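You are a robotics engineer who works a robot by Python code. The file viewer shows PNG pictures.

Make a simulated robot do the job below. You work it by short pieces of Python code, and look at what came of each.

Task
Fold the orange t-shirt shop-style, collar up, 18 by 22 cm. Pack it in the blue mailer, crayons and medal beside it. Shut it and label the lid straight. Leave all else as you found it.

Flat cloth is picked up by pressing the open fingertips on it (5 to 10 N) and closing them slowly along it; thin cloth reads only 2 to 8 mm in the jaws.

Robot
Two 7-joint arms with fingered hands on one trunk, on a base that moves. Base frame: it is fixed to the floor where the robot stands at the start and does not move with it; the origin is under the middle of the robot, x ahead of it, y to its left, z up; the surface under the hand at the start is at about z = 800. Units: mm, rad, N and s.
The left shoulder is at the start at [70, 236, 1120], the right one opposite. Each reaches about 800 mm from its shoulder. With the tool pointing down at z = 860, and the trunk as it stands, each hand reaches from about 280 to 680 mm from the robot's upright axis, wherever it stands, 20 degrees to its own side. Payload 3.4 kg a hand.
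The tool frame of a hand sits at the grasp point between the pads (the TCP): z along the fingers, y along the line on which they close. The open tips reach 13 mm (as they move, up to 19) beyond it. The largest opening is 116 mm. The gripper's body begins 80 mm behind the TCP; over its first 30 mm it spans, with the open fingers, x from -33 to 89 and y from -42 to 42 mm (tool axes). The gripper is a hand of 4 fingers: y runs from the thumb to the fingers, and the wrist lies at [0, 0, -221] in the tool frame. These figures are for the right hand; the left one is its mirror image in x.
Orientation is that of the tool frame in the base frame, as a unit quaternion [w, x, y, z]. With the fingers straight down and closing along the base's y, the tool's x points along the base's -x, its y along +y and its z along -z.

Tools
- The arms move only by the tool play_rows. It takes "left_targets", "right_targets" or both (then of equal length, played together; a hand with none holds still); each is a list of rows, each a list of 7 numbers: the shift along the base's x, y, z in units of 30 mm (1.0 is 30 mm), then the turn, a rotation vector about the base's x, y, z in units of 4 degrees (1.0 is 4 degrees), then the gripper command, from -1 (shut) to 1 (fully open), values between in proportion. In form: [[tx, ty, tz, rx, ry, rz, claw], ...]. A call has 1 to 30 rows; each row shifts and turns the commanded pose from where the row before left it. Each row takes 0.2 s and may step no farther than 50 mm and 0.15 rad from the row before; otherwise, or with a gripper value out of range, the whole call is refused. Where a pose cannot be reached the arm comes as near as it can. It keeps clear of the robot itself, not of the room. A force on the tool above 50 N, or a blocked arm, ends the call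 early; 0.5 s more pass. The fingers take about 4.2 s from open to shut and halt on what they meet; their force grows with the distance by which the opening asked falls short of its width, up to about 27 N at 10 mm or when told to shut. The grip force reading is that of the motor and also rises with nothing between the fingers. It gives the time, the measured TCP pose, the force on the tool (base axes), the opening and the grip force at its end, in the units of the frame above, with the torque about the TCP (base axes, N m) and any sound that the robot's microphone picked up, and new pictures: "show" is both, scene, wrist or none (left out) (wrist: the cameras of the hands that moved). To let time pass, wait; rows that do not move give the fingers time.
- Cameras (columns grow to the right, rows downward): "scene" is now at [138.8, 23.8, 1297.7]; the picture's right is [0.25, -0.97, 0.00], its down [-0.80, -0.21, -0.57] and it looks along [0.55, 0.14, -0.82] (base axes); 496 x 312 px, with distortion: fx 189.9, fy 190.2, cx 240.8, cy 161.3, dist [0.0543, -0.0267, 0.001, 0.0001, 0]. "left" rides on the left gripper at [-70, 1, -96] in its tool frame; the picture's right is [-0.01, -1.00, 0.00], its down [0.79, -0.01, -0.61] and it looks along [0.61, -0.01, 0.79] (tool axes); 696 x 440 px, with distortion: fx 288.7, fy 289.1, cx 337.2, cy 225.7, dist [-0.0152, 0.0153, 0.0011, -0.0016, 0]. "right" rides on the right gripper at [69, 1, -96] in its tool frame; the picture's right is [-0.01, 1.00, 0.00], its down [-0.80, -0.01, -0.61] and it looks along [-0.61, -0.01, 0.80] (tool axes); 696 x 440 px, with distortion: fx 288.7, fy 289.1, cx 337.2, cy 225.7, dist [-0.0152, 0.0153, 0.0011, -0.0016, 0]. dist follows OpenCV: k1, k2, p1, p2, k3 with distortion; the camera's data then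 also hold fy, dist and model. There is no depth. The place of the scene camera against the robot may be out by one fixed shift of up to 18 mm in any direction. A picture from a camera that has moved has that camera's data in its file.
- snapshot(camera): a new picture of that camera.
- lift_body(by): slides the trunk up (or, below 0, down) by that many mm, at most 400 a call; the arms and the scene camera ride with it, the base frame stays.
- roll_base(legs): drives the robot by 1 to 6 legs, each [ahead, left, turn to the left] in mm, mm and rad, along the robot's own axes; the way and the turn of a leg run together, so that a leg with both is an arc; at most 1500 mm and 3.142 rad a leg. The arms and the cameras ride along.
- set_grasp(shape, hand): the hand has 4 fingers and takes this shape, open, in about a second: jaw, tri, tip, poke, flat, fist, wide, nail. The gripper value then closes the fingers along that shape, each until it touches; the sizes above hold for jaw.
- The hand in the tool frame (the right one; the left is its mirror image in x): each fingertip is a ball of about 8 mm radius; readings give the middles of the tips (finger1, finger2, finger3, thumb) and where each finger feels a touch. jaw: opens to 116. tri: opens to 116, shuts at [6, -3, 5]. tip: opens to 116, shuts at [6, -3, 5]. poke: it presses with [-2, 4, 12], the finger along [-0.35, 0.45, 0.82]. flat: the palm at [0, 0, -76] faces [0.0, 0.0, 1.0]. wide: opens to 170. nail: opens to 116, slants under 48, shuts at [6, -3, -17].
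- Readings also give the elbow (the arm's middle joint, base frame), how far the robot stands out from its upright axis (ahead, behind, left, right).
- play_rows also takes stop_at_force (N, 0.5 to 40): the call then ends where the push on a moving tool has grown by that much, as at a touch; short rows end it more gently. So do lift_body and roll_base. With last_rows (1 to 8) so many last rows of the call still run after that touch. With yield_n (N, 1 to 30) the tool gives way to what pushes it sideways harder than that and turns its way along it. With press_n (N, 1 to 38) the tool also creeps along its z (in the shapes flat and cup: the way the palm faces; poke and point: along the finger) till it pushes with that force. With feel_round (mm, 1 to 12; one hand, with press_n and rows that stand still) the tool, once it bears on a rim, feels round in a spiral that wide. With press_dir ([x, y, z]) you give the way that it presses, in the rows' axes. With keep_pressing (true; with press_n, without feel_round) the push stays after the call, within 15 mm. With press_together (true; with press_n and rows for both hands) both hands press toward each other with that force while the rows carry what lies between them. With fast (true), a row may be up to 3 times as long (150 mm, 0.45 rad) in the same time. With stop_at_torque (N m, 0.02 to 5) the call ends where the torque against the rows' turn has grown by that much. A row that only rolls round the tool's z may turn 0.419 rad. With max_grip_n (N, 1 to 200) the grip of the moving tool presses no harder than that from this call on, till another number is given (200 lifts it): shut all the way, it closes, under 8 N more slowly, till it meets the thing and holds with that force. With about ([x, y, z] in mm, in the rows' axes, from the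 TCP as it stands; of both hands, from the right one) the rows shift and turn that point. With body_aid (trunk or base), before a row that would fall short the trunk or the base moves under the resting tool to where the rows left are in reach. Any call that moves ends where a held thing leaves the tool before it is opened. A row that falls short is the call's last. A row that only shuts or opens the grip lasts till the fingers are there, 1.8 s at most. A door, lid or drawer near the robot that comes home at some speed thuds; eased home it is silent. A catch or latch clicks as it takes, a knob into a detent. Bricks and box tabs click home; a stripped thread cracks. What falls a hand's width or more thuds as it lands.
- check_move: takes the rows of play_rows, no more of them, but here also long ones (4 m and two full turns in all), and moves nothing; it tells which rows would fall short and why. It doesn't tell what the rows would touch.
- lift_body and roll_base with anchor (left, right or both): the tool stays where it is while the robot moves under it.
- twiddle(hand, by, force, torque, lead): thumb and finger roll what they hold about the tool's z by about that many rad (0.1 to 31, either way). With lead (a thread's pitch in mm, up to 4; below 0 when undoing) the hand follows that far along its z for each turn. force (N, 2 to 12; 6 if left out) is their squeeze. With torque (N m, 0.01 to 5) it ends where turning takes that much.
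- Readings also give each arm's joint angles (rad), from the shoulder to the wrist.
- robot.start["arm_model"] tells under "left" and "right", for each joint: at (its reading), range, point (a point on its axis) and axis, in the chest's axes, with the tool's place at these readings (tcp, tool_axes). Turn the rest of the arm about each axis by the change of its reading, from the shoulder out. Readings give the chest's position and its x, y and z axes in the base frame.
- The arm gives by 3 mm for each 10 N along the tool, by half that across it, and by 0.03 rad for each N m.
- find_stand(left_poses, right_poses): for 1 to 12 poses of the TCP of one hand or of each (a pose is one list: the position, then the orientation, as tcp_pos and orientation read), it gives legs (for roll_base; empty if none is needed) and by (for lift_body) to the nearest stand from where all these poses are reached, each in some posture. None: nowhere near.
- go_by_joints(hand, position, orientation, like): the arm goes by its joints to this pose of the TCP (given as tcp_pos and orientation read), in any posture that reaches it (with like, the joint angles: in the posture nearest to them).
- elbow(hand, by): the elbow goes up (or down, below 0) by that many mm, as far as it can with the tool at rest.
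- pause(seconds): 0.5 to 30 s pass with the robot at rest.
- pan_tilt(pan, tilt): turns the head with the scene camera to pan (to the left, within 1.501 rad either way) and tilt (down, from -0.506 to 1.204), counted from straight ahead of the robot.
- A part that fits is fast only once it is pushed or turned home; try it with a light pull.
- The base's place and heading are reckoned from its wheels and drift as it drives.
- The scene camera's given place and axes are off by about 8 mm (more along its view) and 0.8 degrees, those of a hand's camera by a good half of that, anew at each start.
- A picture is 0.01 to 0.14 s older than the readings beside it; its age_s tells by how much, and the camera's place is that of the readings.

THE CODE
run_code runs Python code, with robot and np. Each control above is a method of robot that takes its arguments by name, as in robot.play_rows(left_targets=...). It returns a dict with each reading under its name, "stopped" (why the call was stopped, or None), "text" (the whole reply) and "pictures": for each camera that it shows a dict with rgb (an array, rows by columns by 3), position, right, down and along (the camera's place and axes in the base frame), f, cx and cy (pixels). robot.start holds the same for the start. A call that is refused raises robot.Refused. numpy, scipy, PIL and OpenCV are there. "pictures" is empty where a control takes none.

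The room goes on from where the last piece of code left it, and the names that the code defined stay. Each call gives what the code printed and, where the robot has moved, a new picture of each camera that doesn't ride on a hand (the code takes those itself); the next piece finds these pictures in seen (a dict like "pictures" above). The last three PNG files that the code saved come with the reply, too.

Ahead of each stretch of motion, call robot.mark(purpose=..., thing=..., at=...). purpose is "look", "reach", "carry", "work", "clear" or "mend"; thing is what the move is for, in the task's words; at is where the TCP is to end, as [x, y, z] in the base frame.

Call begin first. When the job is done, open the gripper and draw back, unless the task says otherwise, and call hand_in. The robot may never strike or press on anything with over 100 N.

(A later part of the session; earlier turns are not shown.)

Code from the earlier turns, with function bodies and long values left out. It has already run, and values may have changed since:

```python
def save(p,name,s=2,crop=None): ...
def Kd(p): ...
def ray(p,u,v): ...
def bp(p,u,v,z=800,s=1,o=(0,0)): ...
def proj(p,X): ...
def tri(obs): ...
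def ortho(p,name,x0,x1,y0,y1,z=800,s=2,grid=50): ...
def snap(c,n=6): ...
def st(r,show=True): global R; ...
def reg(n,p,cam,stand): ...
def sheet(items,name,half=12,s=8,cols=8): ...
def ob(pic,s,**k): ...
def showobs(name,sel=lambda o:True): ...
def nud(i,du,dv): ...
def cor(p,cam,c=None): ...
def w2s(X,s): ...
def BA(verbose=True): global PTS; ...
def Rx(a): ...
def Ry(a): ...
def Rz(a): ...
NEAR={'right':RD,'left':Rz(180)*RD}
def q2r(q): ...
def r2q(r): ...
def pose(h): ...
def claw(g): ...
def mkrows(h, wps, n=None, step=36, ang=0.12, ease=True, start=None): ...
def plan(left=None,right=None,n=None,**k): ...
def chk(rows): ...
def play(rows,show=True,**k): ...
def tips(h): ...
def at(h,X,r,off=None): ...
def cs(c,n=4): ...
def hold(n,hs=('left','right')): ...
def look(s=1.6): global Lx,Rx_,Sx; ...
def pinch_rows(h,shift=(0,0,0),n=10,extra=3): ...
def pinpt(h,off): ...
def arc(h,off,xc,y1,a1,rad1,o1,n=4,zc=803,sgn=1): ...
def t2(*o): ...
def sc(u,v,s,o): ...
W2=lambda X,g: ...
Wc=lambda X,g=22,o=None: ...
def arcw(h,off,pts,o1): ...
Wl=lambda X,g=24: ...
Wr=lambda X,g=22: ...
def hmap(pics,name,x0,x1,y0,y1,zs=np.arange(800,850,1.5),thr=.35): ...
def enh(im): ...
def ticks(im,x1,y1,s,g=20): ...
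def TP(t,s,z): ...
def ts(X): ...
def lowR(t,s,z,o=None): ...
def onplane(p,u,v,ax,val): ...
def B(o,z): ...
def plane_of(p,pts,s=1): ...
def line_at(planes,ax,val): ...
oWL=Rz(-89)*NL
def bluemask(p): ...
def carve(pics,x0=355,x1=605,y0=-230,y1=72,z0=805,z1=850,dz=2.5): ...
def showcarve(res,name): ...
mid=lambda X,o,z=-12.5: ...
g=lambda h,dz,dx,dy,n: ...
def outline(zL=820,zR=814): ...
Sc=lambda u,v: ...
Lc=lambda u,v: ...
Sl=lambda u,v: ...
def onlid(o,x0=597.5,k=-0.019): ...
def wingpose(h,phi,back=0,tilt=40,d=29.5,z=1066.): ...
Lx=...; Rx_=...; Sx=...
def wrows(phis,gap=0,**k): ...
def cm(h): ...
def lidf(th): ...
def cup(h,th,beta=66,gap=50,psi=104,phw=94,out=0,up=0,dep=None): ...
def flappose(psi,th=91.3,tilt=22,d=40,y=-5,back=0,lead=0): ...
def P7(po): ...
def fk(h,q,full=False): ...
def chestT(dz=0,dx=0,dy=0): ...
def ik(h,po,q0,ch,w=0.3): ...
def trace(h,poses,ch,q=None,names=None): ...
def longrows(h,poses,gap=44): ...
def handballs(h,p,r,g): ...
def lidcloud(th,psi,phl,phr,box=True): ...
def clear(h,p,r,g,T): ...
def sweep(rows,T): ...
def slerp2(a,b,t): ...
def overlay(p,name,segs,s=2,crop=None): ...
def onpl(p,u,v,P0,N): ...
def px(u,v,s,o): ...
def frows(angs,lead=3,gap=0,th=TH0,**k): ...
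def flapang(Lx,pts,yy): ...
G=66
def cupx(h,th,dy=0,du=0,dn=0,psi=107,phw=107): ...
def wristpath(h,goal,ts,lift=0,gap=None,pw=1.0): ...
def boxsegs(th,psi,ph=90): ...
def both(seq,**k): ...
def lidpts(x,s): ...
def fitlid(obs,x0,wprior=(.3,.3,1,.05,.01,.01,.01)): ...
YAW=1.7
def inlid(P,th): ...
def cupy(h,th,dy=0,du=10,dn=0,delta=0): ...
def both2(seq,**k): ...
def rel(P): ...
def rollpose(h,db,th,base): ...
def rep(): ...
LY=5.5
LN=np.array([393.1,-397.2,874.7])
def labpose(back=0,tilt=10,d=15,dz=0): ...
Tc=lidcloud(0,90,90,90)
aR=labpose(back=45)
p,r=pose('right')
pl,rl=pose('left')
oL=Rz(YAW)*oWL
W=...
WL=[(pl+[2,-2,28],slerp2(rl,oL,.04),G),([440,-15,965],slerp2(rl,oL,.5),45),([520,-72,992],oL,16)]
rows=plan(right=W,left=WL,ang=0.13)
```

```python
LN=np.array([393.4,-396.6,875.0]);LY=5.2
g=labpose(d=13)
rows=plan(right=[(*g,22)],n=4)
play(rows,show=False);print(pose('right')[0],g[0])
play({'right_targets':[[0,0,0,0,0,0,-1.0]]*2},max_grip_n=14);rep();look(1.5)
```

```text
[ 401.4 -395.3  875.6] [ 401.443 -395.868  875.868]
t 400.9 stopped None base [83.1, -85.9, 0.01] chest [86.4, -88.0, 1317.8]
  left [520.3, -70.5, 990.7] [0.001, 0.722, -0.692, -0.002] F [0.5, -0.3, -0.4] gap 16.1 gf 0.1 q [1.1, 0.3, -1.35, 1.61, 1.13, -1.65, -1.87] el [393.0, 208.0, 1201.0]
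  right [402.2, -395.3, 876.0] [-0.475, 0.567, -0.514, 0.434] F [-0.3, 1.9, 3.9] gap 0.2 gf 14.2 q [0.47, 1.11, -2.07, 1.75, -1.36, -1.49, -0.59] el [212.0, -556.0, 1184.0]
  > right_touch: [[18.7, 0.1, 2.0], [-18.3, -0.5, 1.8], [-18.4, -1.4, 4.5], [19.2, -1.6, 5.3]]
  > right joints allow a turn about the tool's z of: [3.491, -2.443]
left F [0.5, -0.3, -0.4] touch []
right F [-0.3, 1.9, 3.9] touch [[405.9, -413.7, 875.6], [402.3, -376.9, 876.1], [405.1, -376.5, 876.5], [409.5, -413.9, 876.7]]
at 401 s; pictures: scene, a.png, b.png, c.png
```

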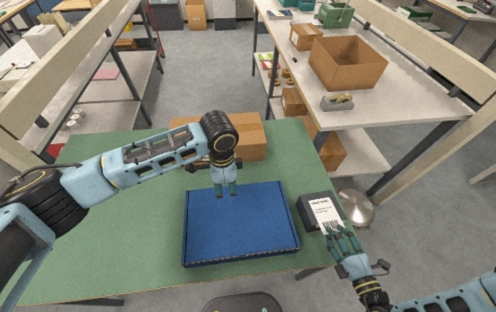

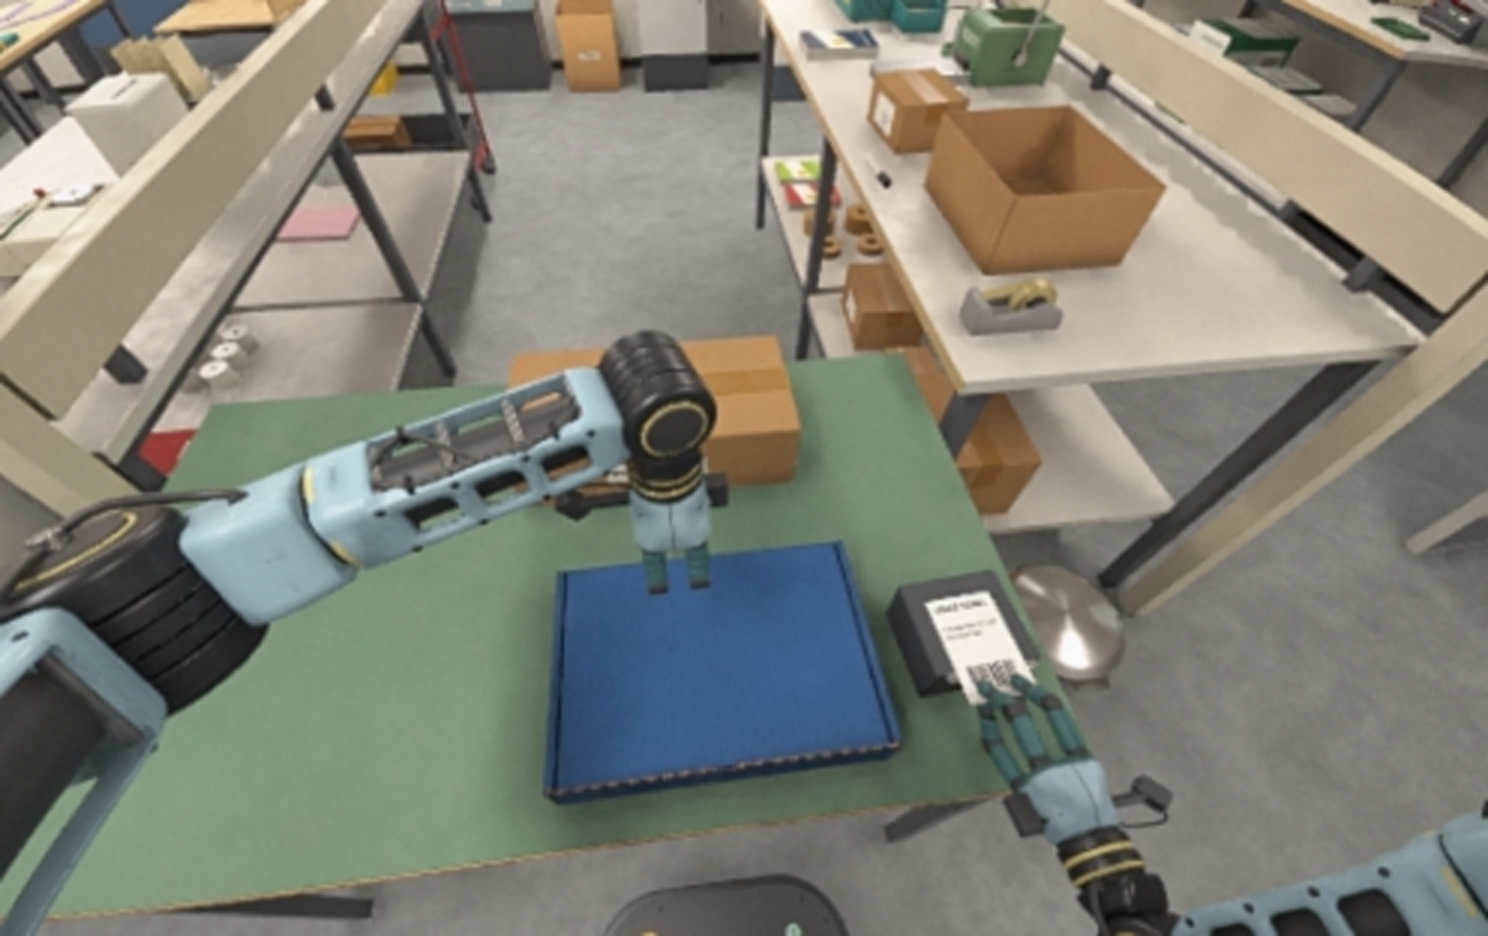

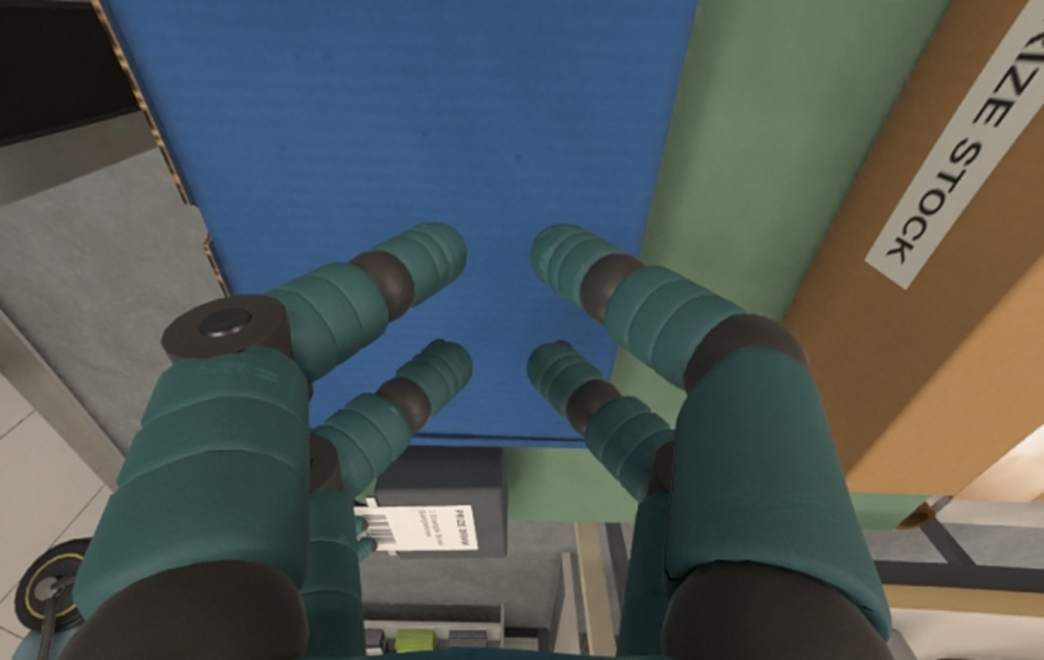

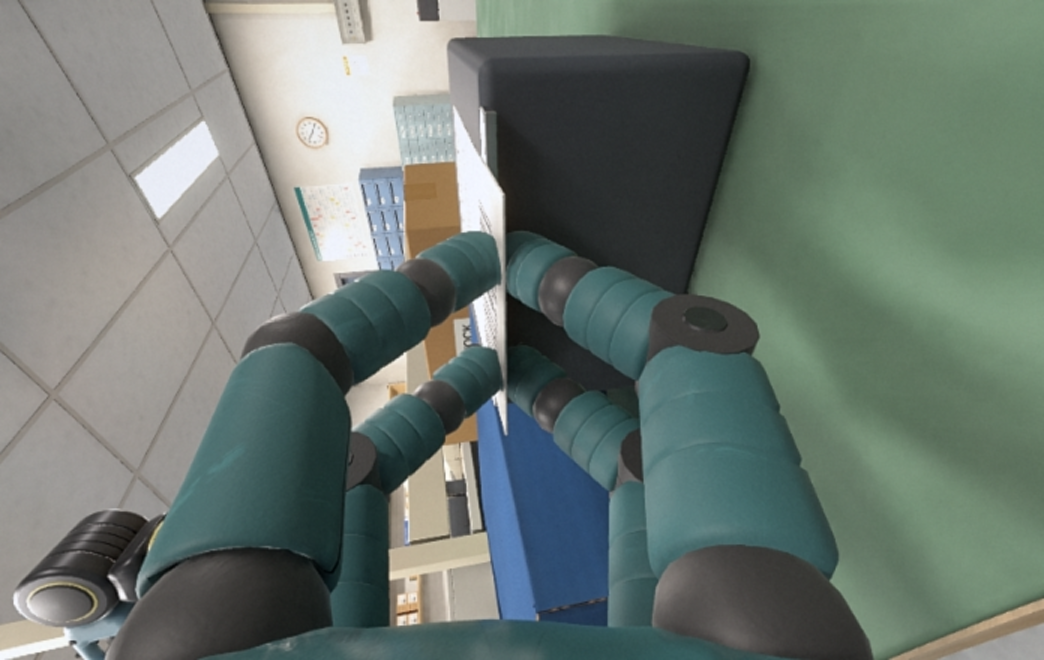

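```python
robot.mark(purpose='carry',thing='label',at=[428,-99,900])
d_=Rz(LY).apply([-1,0,0])
rows={'right_targets':[[*map(float,(d_*a+[0,0,b])/30),0,0,0,-1.0] for a,b in ((1,3),(2,5),(3,6),(3,7),(3,7),(2,7),(1,5))]}
play(rows,stop_at_force=12);rep();look(1.5)
```

```text
t 403.1 stopped None base [83.1, -85.9, 0.01] chest [86.0, -88.4, 1317.8]
  left [520.1, -70.6, 990.8] [0.001, 0.722, -0.692, -0.002] F [1.4, 0.0, 0.5] gap 16.1 gf 0.0 q [1.1, 0.3, -1.35, 1.61, 1.13, -1.65, -1.87] el [393.0, 208.0, 1201.0]
  right [386.0, -397.2, 915.2] [-0.474, 0.567, -0.516, 0.433] F [-3.8, 1.5, 0.0] gap 0.0 gf 14.1 q [0.48, 1.25, -2.09, 1.94, -1.42, -1.48, -0.65] el [197.0, -574.0, 1214.0]
  > right_touch: [[19.7, 0.0, 3.0], [-18.6, 0.9, 2.8], [-19.2, -1.6, 3.8], [18.4, 0.1, 3.6]]
  > right joints allow a turn about the tool's z of: [3.665, -2.269]
left F [1.4, 0.0, 0.5] touch []
right F [-3.8, 1.5, 0.0] touch [[390.8, -416.5, 914.7], [386.9, -378.4, 913.8], [388.2, -377.7, 916.1], [391.2, -415.2, 914.5]]
at 403 s; pictures: scene, a.png, b.png, c.png
```

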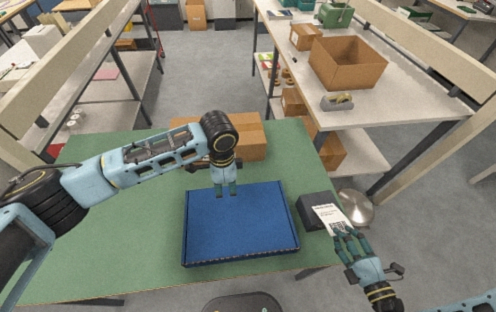

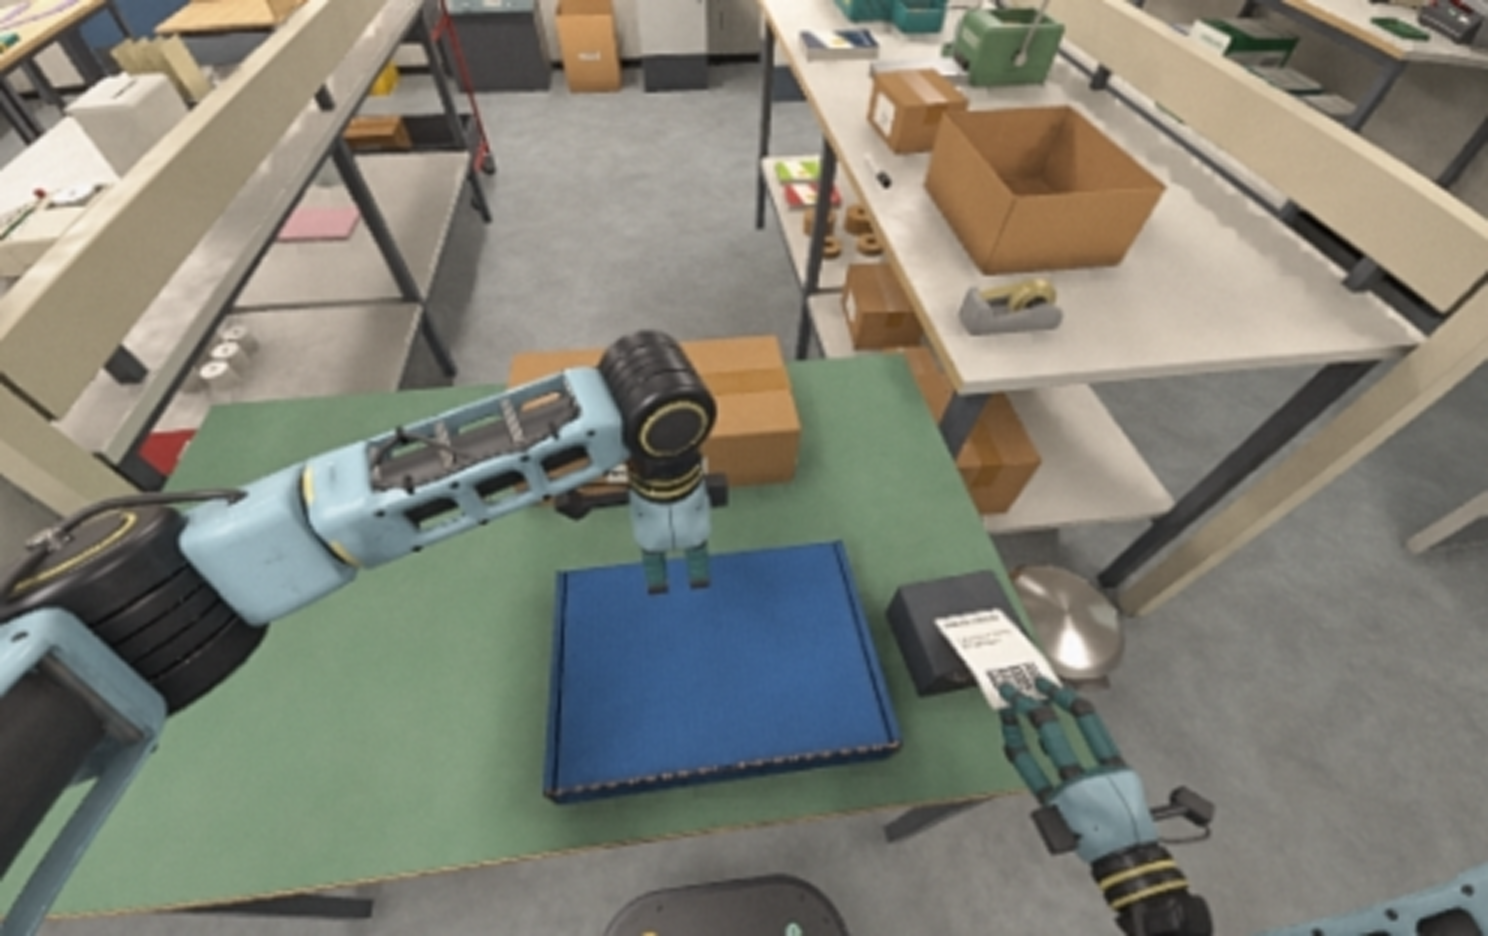

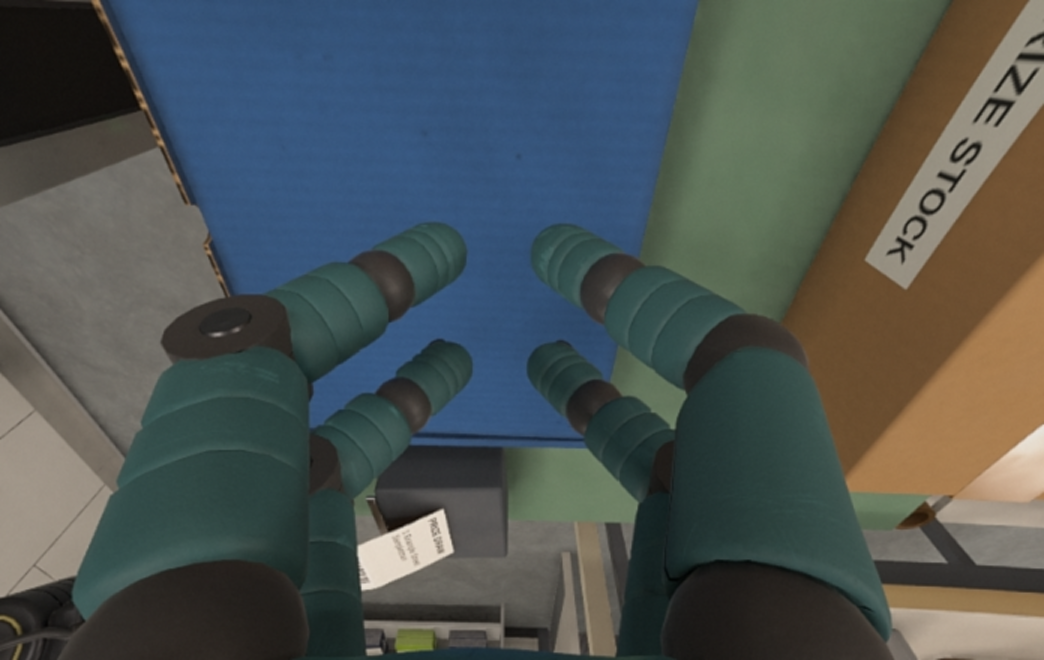

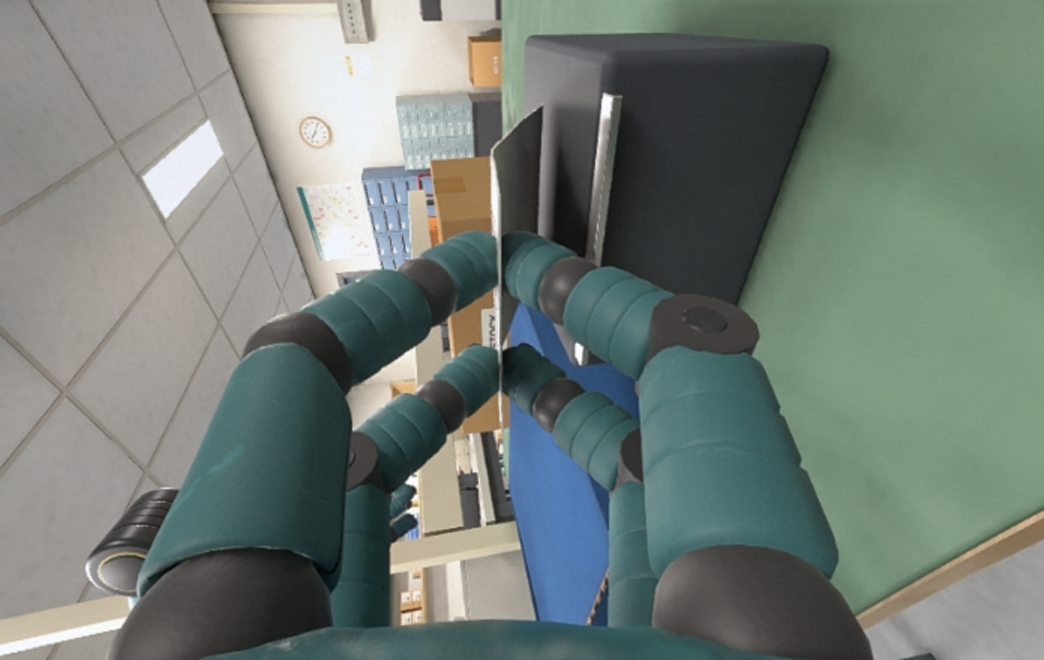

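```python
FLc=tri([(Lx,443,510,1.5),(Sx,935,620,3)]);FRc=tri([(Lx,454,553,1.5),(Sx,998,609,3),(Rx_,543,105,1.5)]);print(FLc,FRc)
p,r=pose('right');print(r.inv().apply(FLc[0]-p),r.inv().apply(FRc[0]-p))
xr=r.inv().apply(FRc[0]-p)[0]
for a,b in ((543,105),(520,122),(505,136),(492,152),(494,190),(497,215)):
    X=onpl(Rx_,*px(a,b,1.5,(0,0)),p+r.apply([38,0,0]),r.apply([1,0,0]));print(np.round(r.inv().apply(X-p),1),np.round(X,1))
save(Rx_,'c.png',4,(290,40,430,300))
```

```text
(array([ 480.4, -351.6,  877.5]), [0.1, 0.1]) (array([ 487.8, -425.9,  878.1]), [1.0, 1.1, 0.5])
[-36.749  19.802 103.293] [ 37.918  19.259 103.705]
[ 38.   18.6 101.7] [ 486.  -426.1  879.1]
[38.   8.  68.8] [ 455.6 -428.9  895.3]
[38.   2.6 48.1] [ 436.2 -430.7  904.3]
[38.  -1.1 29.2] [ 418.4 -432.4  911.2]
[38.  -0.1 -2.7] [ 386.9 -435.3  915.9]
[ 38.    0.7 -17.3] [ 372.5 -436.6  917.6]
at 403 s; pictures: c.png
```

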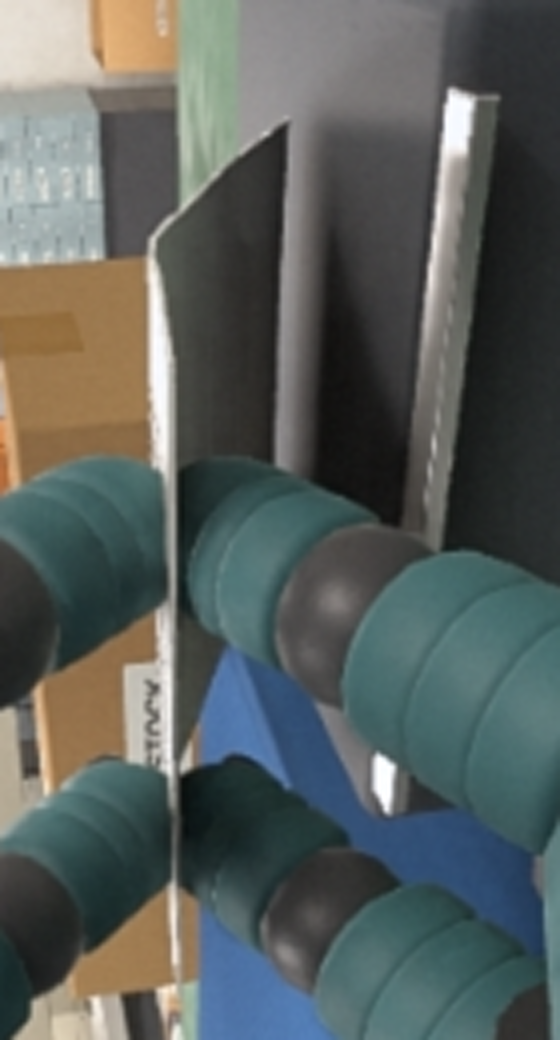

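```python
BY=1.6;LC=np.array([477.,-100.8,866.])
def lp(dx,h,tilt,dy=0,yaw=None):
    # pinch point dx along the lid from its centre, h over it
    yaw=BY if yaw is None else yaw
    o=Rz(yaw)*Ry(-(90-tilt))*Rz(90)*NEAR['right']
    return LC+Rz(BY).apply([dx,dy,h])-o.apply([0,0,4]),o
hv=lp(-27,72,22);p,r=pose('right')
rows=plan(right=[(p+[3,15,22],slerp2(r,hv[1],.1),0),([415,-260,950],slerp2(r,hv[1],.5),0),(*hv,0)],step=30)
sweep(rows,Tc);r_=chk(rows)
if 'every row' in r_['text']:
    play(rows);rep();look(1.5)
```

```text
right [26.1, 35.1, 38.7, 41.0, 46.6, 48.2, 48.6, 48.4, 47.7, 46.0, 43.5, 41.6]
check 12 rows: every row is in reach
right fingertips at the last pose, as now bent (base frame): [[448.0, -120.0, 934.0], [447.0, -82.0, 934.0], [452.0, -82.0, 944.0], [453.0, -120.0, 944.0]]
t 406.2 stopped None base [83.1, -85.9, 0.01] chest [86.4, -87.1, 1317.3]
  left [520.1, -69.9, 990.8] [0.001, 0.722, -0.692, -0.002] F [1.2, -0.8, 0.0] gap 16.1 gf 0.0 q [1.1, 0.3, -1.35, 1.62, 1.13, -1.65, -1.87] el [393.0, 208.0, 1201.0]
  right [446.1, -100.3, 940.3] [-0.401, 0.593, -0.578, 0.391] F [-1.8, 0.3, 1.0] gap 0.0 gf 13.7 q [0.5, 0.4, -1.78, 1.94, -0.76, -1.66, -1.41] el [279.0, -401.0, 1084.0]
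  > right_touch: [[19.0, 0.3, 2.5], [-18.1, 0.0, 3.8], [-18.1, -1.8, 4.1], [19.0, 0.2, 3.9]]
  > right joints allow a turn about the tool's z of: [4.712, -2.443]
left F [1.2, -0.8, 0.0] touch []
right F [-1.8, 0.3, 1.0] touch [[448.8, -119.2, 939.1], [449.2, -82.1, 938.9], [450.1, -82.1, 940.4], [450.1, -119.2, 938.7]]
at 406 s; pictures: scene, a.png, b.png, c.png
```

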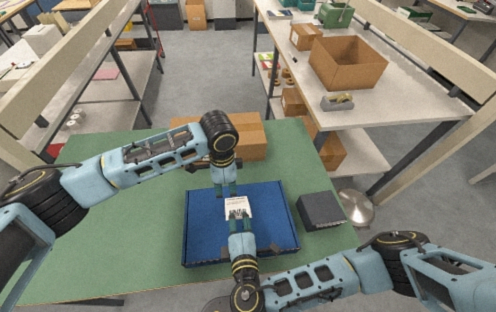

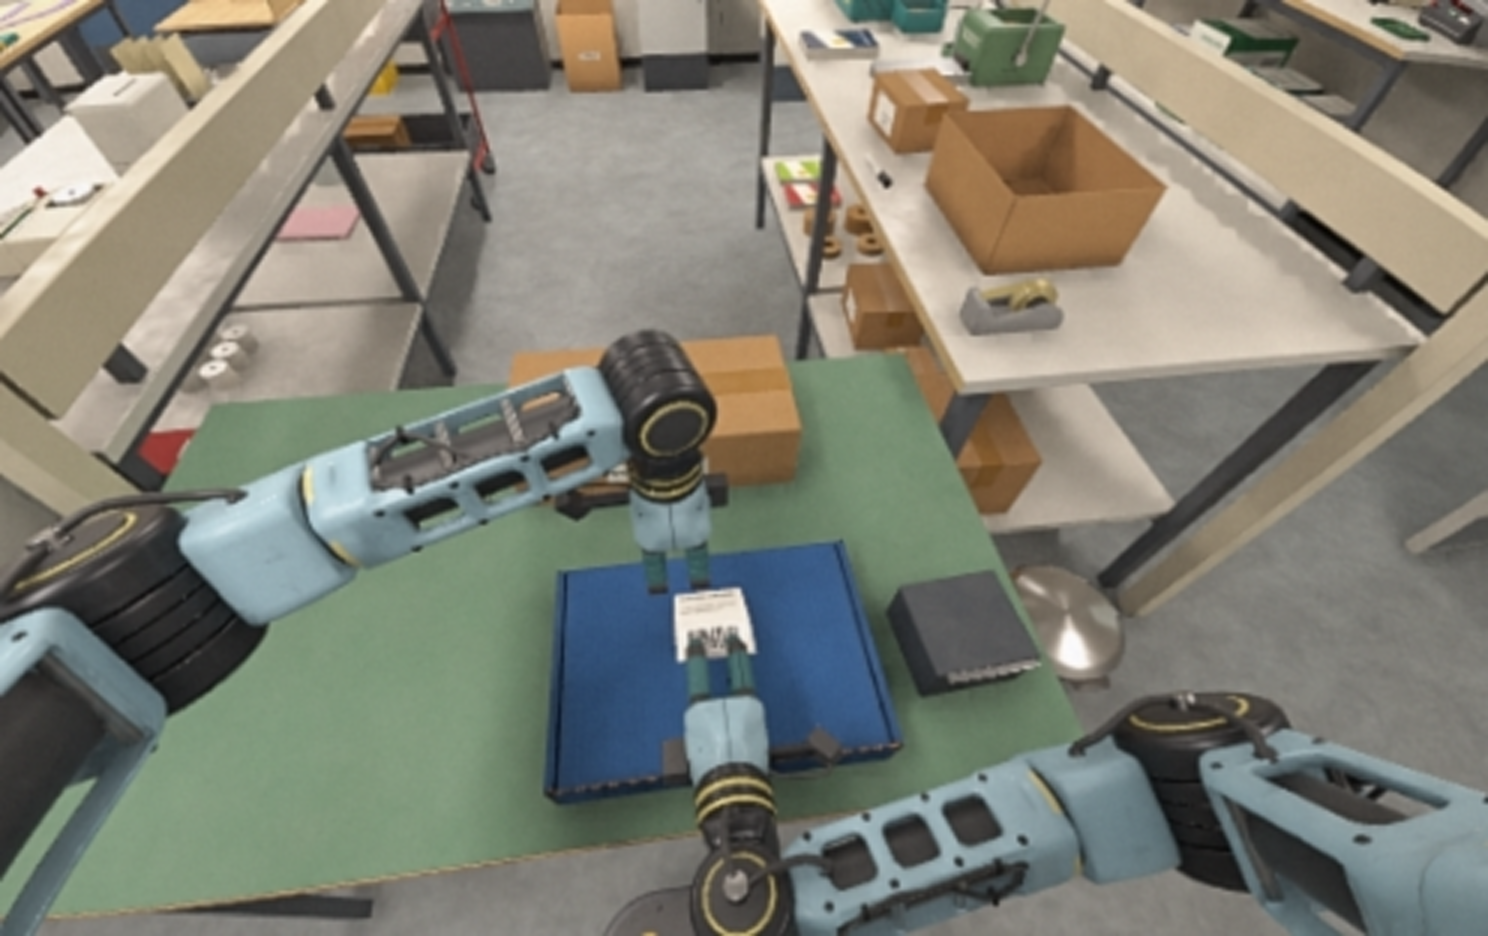

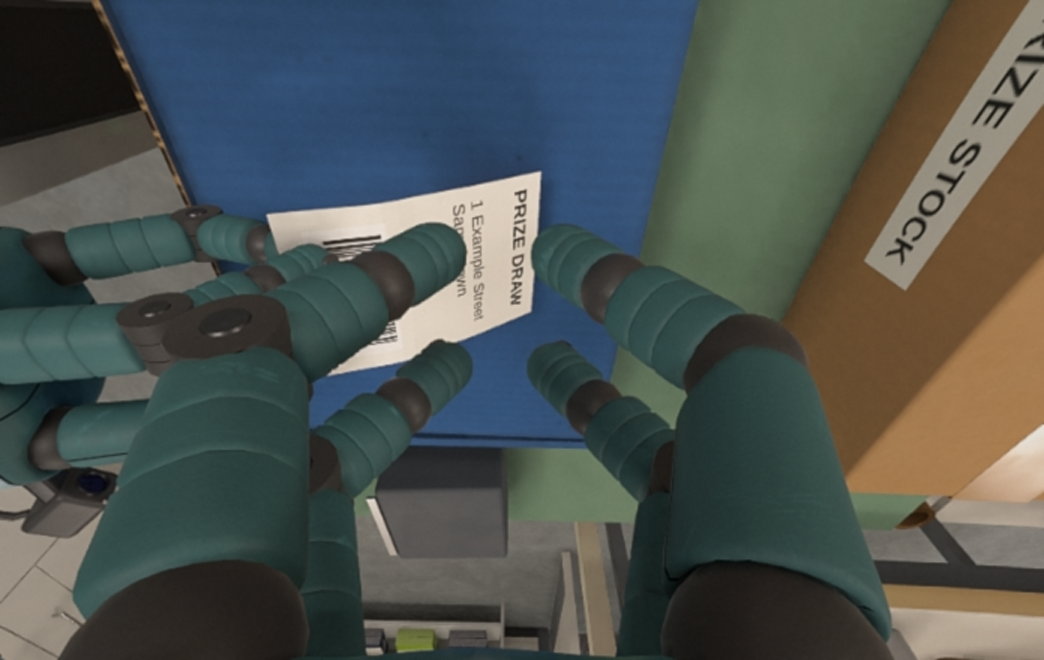

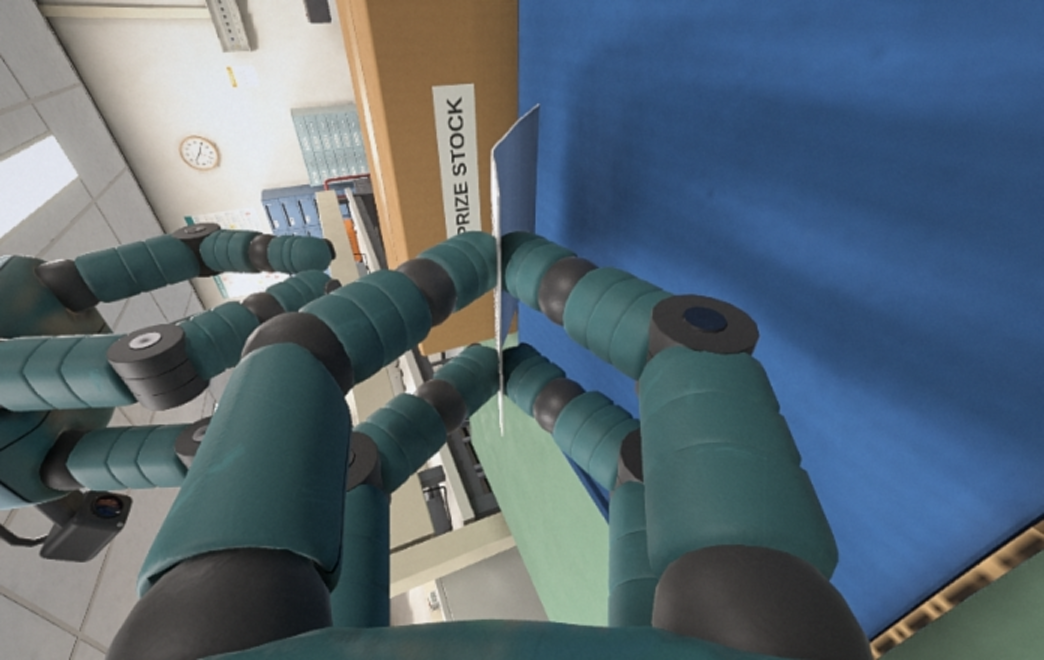

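```python
FLc=tri([(Lx,541,171,1.5),(Sx,674,595,3)]);FRc=tri([(Lx,531,312,1.5),(Sx,741,588,3),(Rx_,540,103,1.5)]);print(FLc,FRc)
def yawy(a,b): return round(float(np.degrees(np.arctan2(b[0]-a[0],a[1]-b[1]))),2)
zf=(FLc[0][2]+FRc[0][2])/2
A,B_=bp(Lx,541,171,zf,1.5),bp(Lx,531,312,zf,1.5);print('label far edge',A,B_,yawy(A,B_))
A,B_=bp(Lx,698,1,868,1.5),bp(Lx,615,350,868,1.5);print('back edge',A,B_,yawy(A,B_))
A,B_=bp(Lx,99,1,868,1.5),bp(Lx,225,288,868,1.5);print('front wall',A,B_,yawy(A,B_))
print('near left',tri([(Lx,267,213,1.5),(Rx_,502,436,1.5),(Sx,678,662,3)]))
print('box corners',[bp(Sx,a,b,868,3).tolist() for a,b in ((558,572),(842,541),(901,744),(545,793))])
print('right wall',bp(Lx,420,446,869,1.5),bp(Lx,580,448,869,1.5))
save(Lx,'b.png',4,(160,90,400,270))
```

```text
(array([534.8, -59.3, 885.8]), [0.2, 0.2]) (array([ 537. , -136.7,  884.5]), [0.4, 0.6, 0.3])
label far edge [535.  -59.6 885.2] [ 537.3 -136.1  885.2] 1.72
back edge [592.1   4.5 868. ] [ 595.8 -173.6  868. ] 1.19
front wall [355.3 -10.1 868. ] [ 358.9 -141.1  868. ] 1.57
near left (array([437. , -62.8, 942.5]), [0.5, 1.0, 1.1])
box corners [[588.3, 80.5, 868.0], [597.3, -272.8, 868.0], [359.6, -278.1, 868.0], [350.7, 73.1, 868.0]]
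right wall [ 463.8 -276.9  869. ] [ 588.6 -271.5  869. ]
at 406 s; pictures: b.png
```

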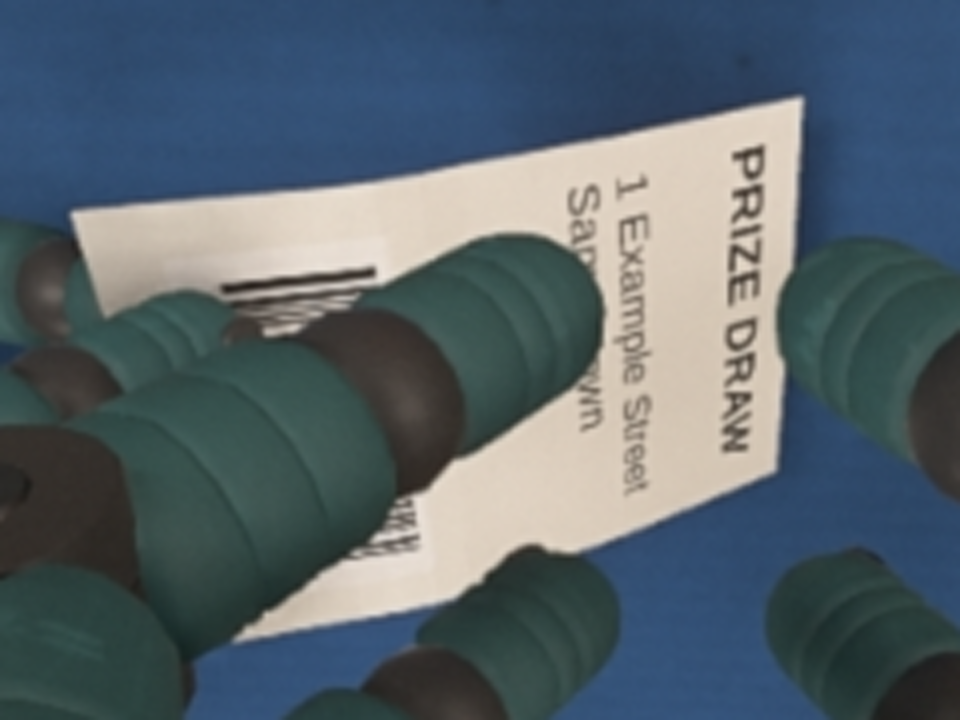

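```python
BY=1.45;LC=np.array([477.,-101.5,866.])
oL=Rz(BY)*oWL
def dab(x,h): return LC+Rz(BY).apply([x,1.0,h+13])
rows=plan(right=[(*lp(-29,54,22),0),(*lp(-34,42,27),0),(*lp(-38,31,32),0)],left=[([524,-86,950],oL,16),(dab(52,22),oL,16)],step=14)
sweep(rows,Tc);r_=chk(rows)
if 'every row' in r_['text']:
    robot.mark(purpose='carry',thing='label',at=lp(-38,31,32)[0].tolist())
    play(rows);rep();look(1.5)
```

```text
left [102.5, 90.2, 77.8, 65.2, 52.5, 39.7, 26.7, 19.5]
right [38.9, 32.9, 27.0, 22.0, 17.9, 13.1, 8.2, 5.6]
check 8 rows: every row is in reach
left fingertips at the last pose, as now bent (base frame): [[512.0, -82.0, 897.0], [514.0, -120.0, 897.0], [546.0, -118.0, 896.0], [543.0, -80.0, 897.0]]
right fingertips at the last pose, as now bent (base frame): [[436.0, -122.0, 893.0], [435.0, -84.0, 893.0], [442.0, -84.0, 901.0], [443.0, -122.0, 901.0]]
t 408.4 stopped None base [83.1, -85.9, 0.01] chest [86.6, -87.2, 1317.3]
  left [528.8, -99.8, 901.5] [0.001, 0.722, -0.692, -0.002] F [1.1, 0.9, 0.5] gap 16.1 gf 0.0 q [1.0, 0.15, -1.44, 1.32, 1.02, -1.46, -1.94] el [384.0, 165.0, 1172.0]
  right [436.6, -102.7, 898.7] [-0.347, 0.627, -0.61, 0.339] F [-1.7, 1.7, 0.8] gap 0.0 gf 13.8 q [0.47, 0.41, -1.74, 1.91, -0.6, -1.58, -1.41] el [272.0, -404.0, 1082.0]
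  > right_touch: [[18.7, 0.3, 2.7], [-18.7, 0.3, 3.0], [-19.0, -0.5, 4.0], [18.8, 0.0, 3.7]]
  > left joints allow a turn about the tool's z of: [1.047, -4.712]
  > right joints allow a turn about the tool's z of: [5.061, -2.443]
left F [1.1, 0.9, 0.5] touch []
right F [-1.7, 1.7, 0.8] touch [[439.2, -121.3, 897.0], [438.5, -83.9, 896.8], [439.8, -83.6, 897.0], [440.2, -121.4, 896.8]]
at 408 s; pictures: scene, a.png, b.png, c.png
```

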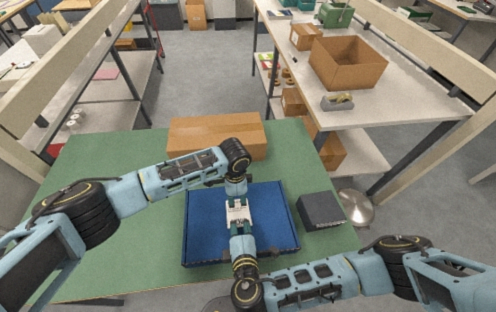

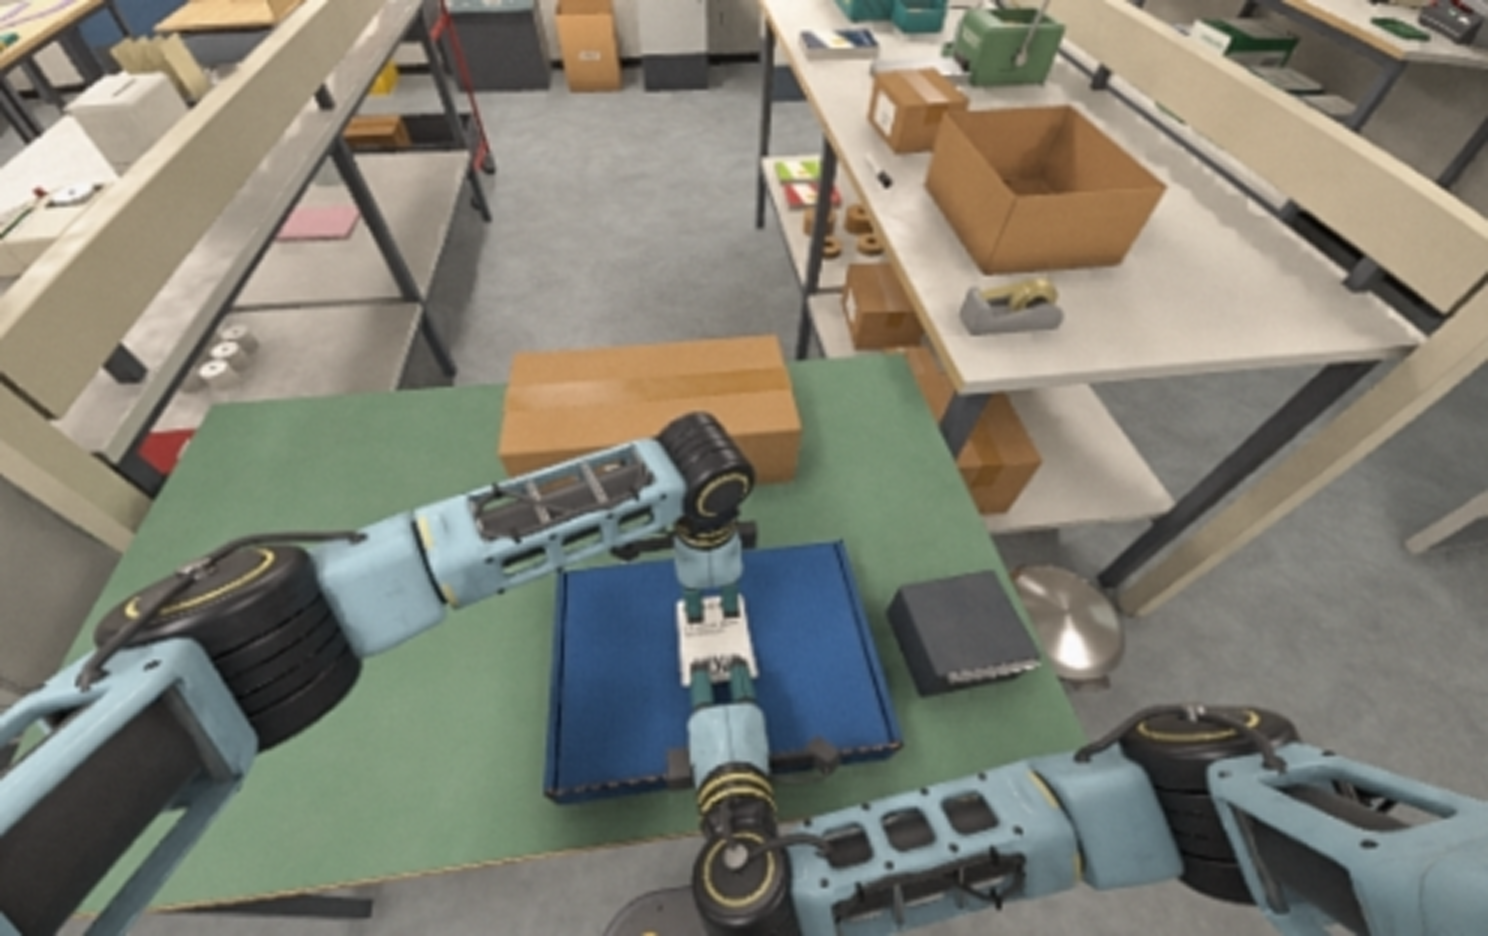

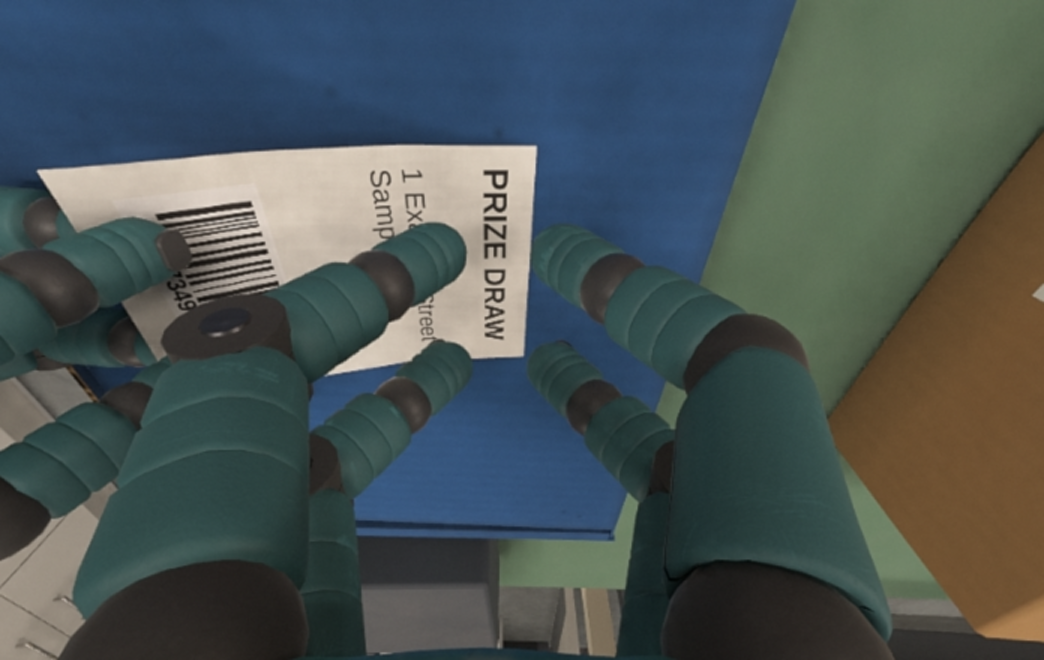

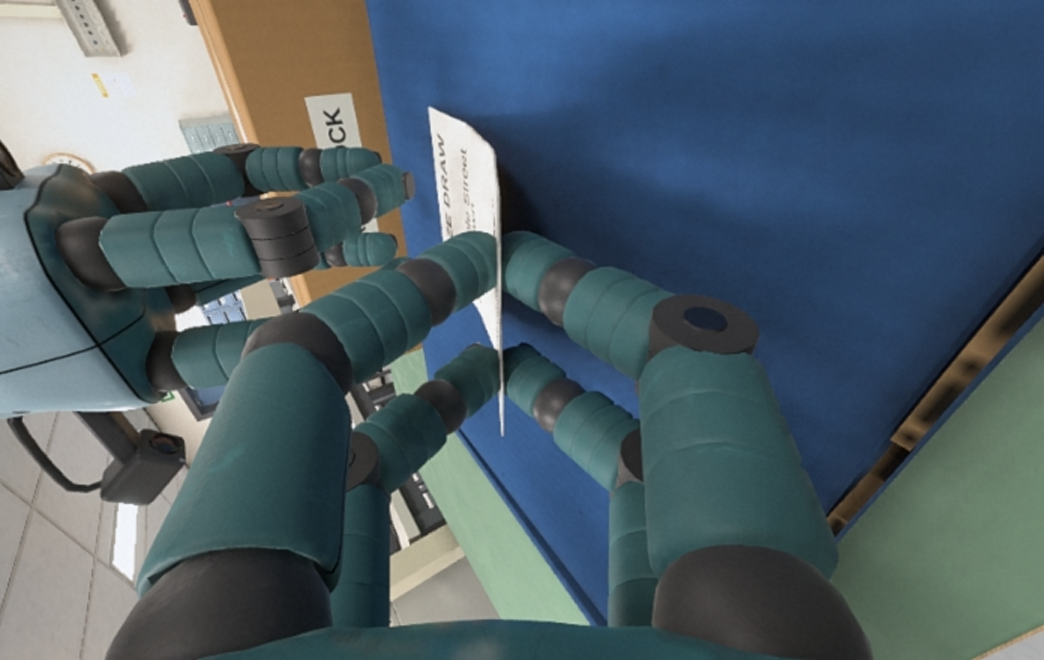

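```python
A,B_=bp(Lx,537,145,866.5,1.5),bp(Lx,523,357,866.5,1.5);print('label far edge',A,B_,yawy(A,B_),tri([(Lx,523,357,1.5),(Rx_,429,106,1.5)]))
A2,B2=bp(Lx,797,1,868,1.5),bp(Lx,614,531,868,1.5);print('back edge',A2,B2,yawy(A2,B2))
if abs(yawy(A,B_)-yawy(A2,B2))<2:
    robot.mark(purpose='work',thing='label',at=dab(52,0).tolist())
    pl,_=pose('left');tx=(A[0]+B_[0])/2-2-pl[0]
    rows={'left_targets':[[tx/60,0,-8/30,0,0,0,claw(16)]]*2+[[0,0,-2/30,0,0,0,claw(16)]]*6}
    play(rows,stop_at_force=6);rep();look(1.5)
```

```text
label far edge [535.7 -62.2 866.5] [ 537.8 -140.   866.5] 1.55 (array([ 537.8, -138.8,  868.5]), [0.4, 0.4])
back edge [593.3 -27.  868. ] [ 599.1 -263.   868. ] 1.41
t 410.7 stopped stopped in row 8 (left hand): the force on the tool changed by as much as was asked; the commanded pose now lies on the row's line, as far along as the tool got base [83.1, -85.9, 0.01] chest [86.0, -87.0, 1317.2]
  left [534.6, -99.6, 880.2] [0.0, 0.722, -0.692, -0.001] F [1.0, 0.8, 3.1] gap 17.0 gf 0.1 q [0.98, 0.12, -1.46, 1.23, 1.0, -1.41, -1.98] el [381.0, 156.0, 1166.0]
  right [436.0, -102.5, 898.7] [-0.347, 0.627, -0.61, 0.339] F [-2.3, 1.7, 1.1] gap 0.0 gf 14.0 q [0.47, 0.41, -1.74, 1.91, -0.6, -1.58, -1.41] el [272.0, -404.0, 1081.0]
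  > left_touch: [-, -, [17.3, -17.7, 14.5], [-18.8, -17.0, 14.1]]
  > right_touch: [[18.8, -0.4, 3.0], [-18.7, 0.0, 3.2], [-18.5, 0.2, 3.8], [18.9, -0.3, 4.3]]
  > left joints allow a turn about the tool's z of: [1.047, -4.712]
  > stopped in row 8 (left hand): the force on the tool changed by as much as was asked; the commanded pose now lies on the row's line, as far along as the tool got
left F [1.0, 0.8, 3.1] touch [None, None, [553.0, -116.1, 865.7], [550.8, -80.1, 866.1]]
right F [-2.3, 1.7, 1.1] touch [[439.3, -121.2, 897.5], [438.2, -83.7, 897.0], [438.6, -83.9, 896.5], [440.3, -121.3, 896.7]]
at 411 s; pictures: scene, a.png, b.png, c.png
```

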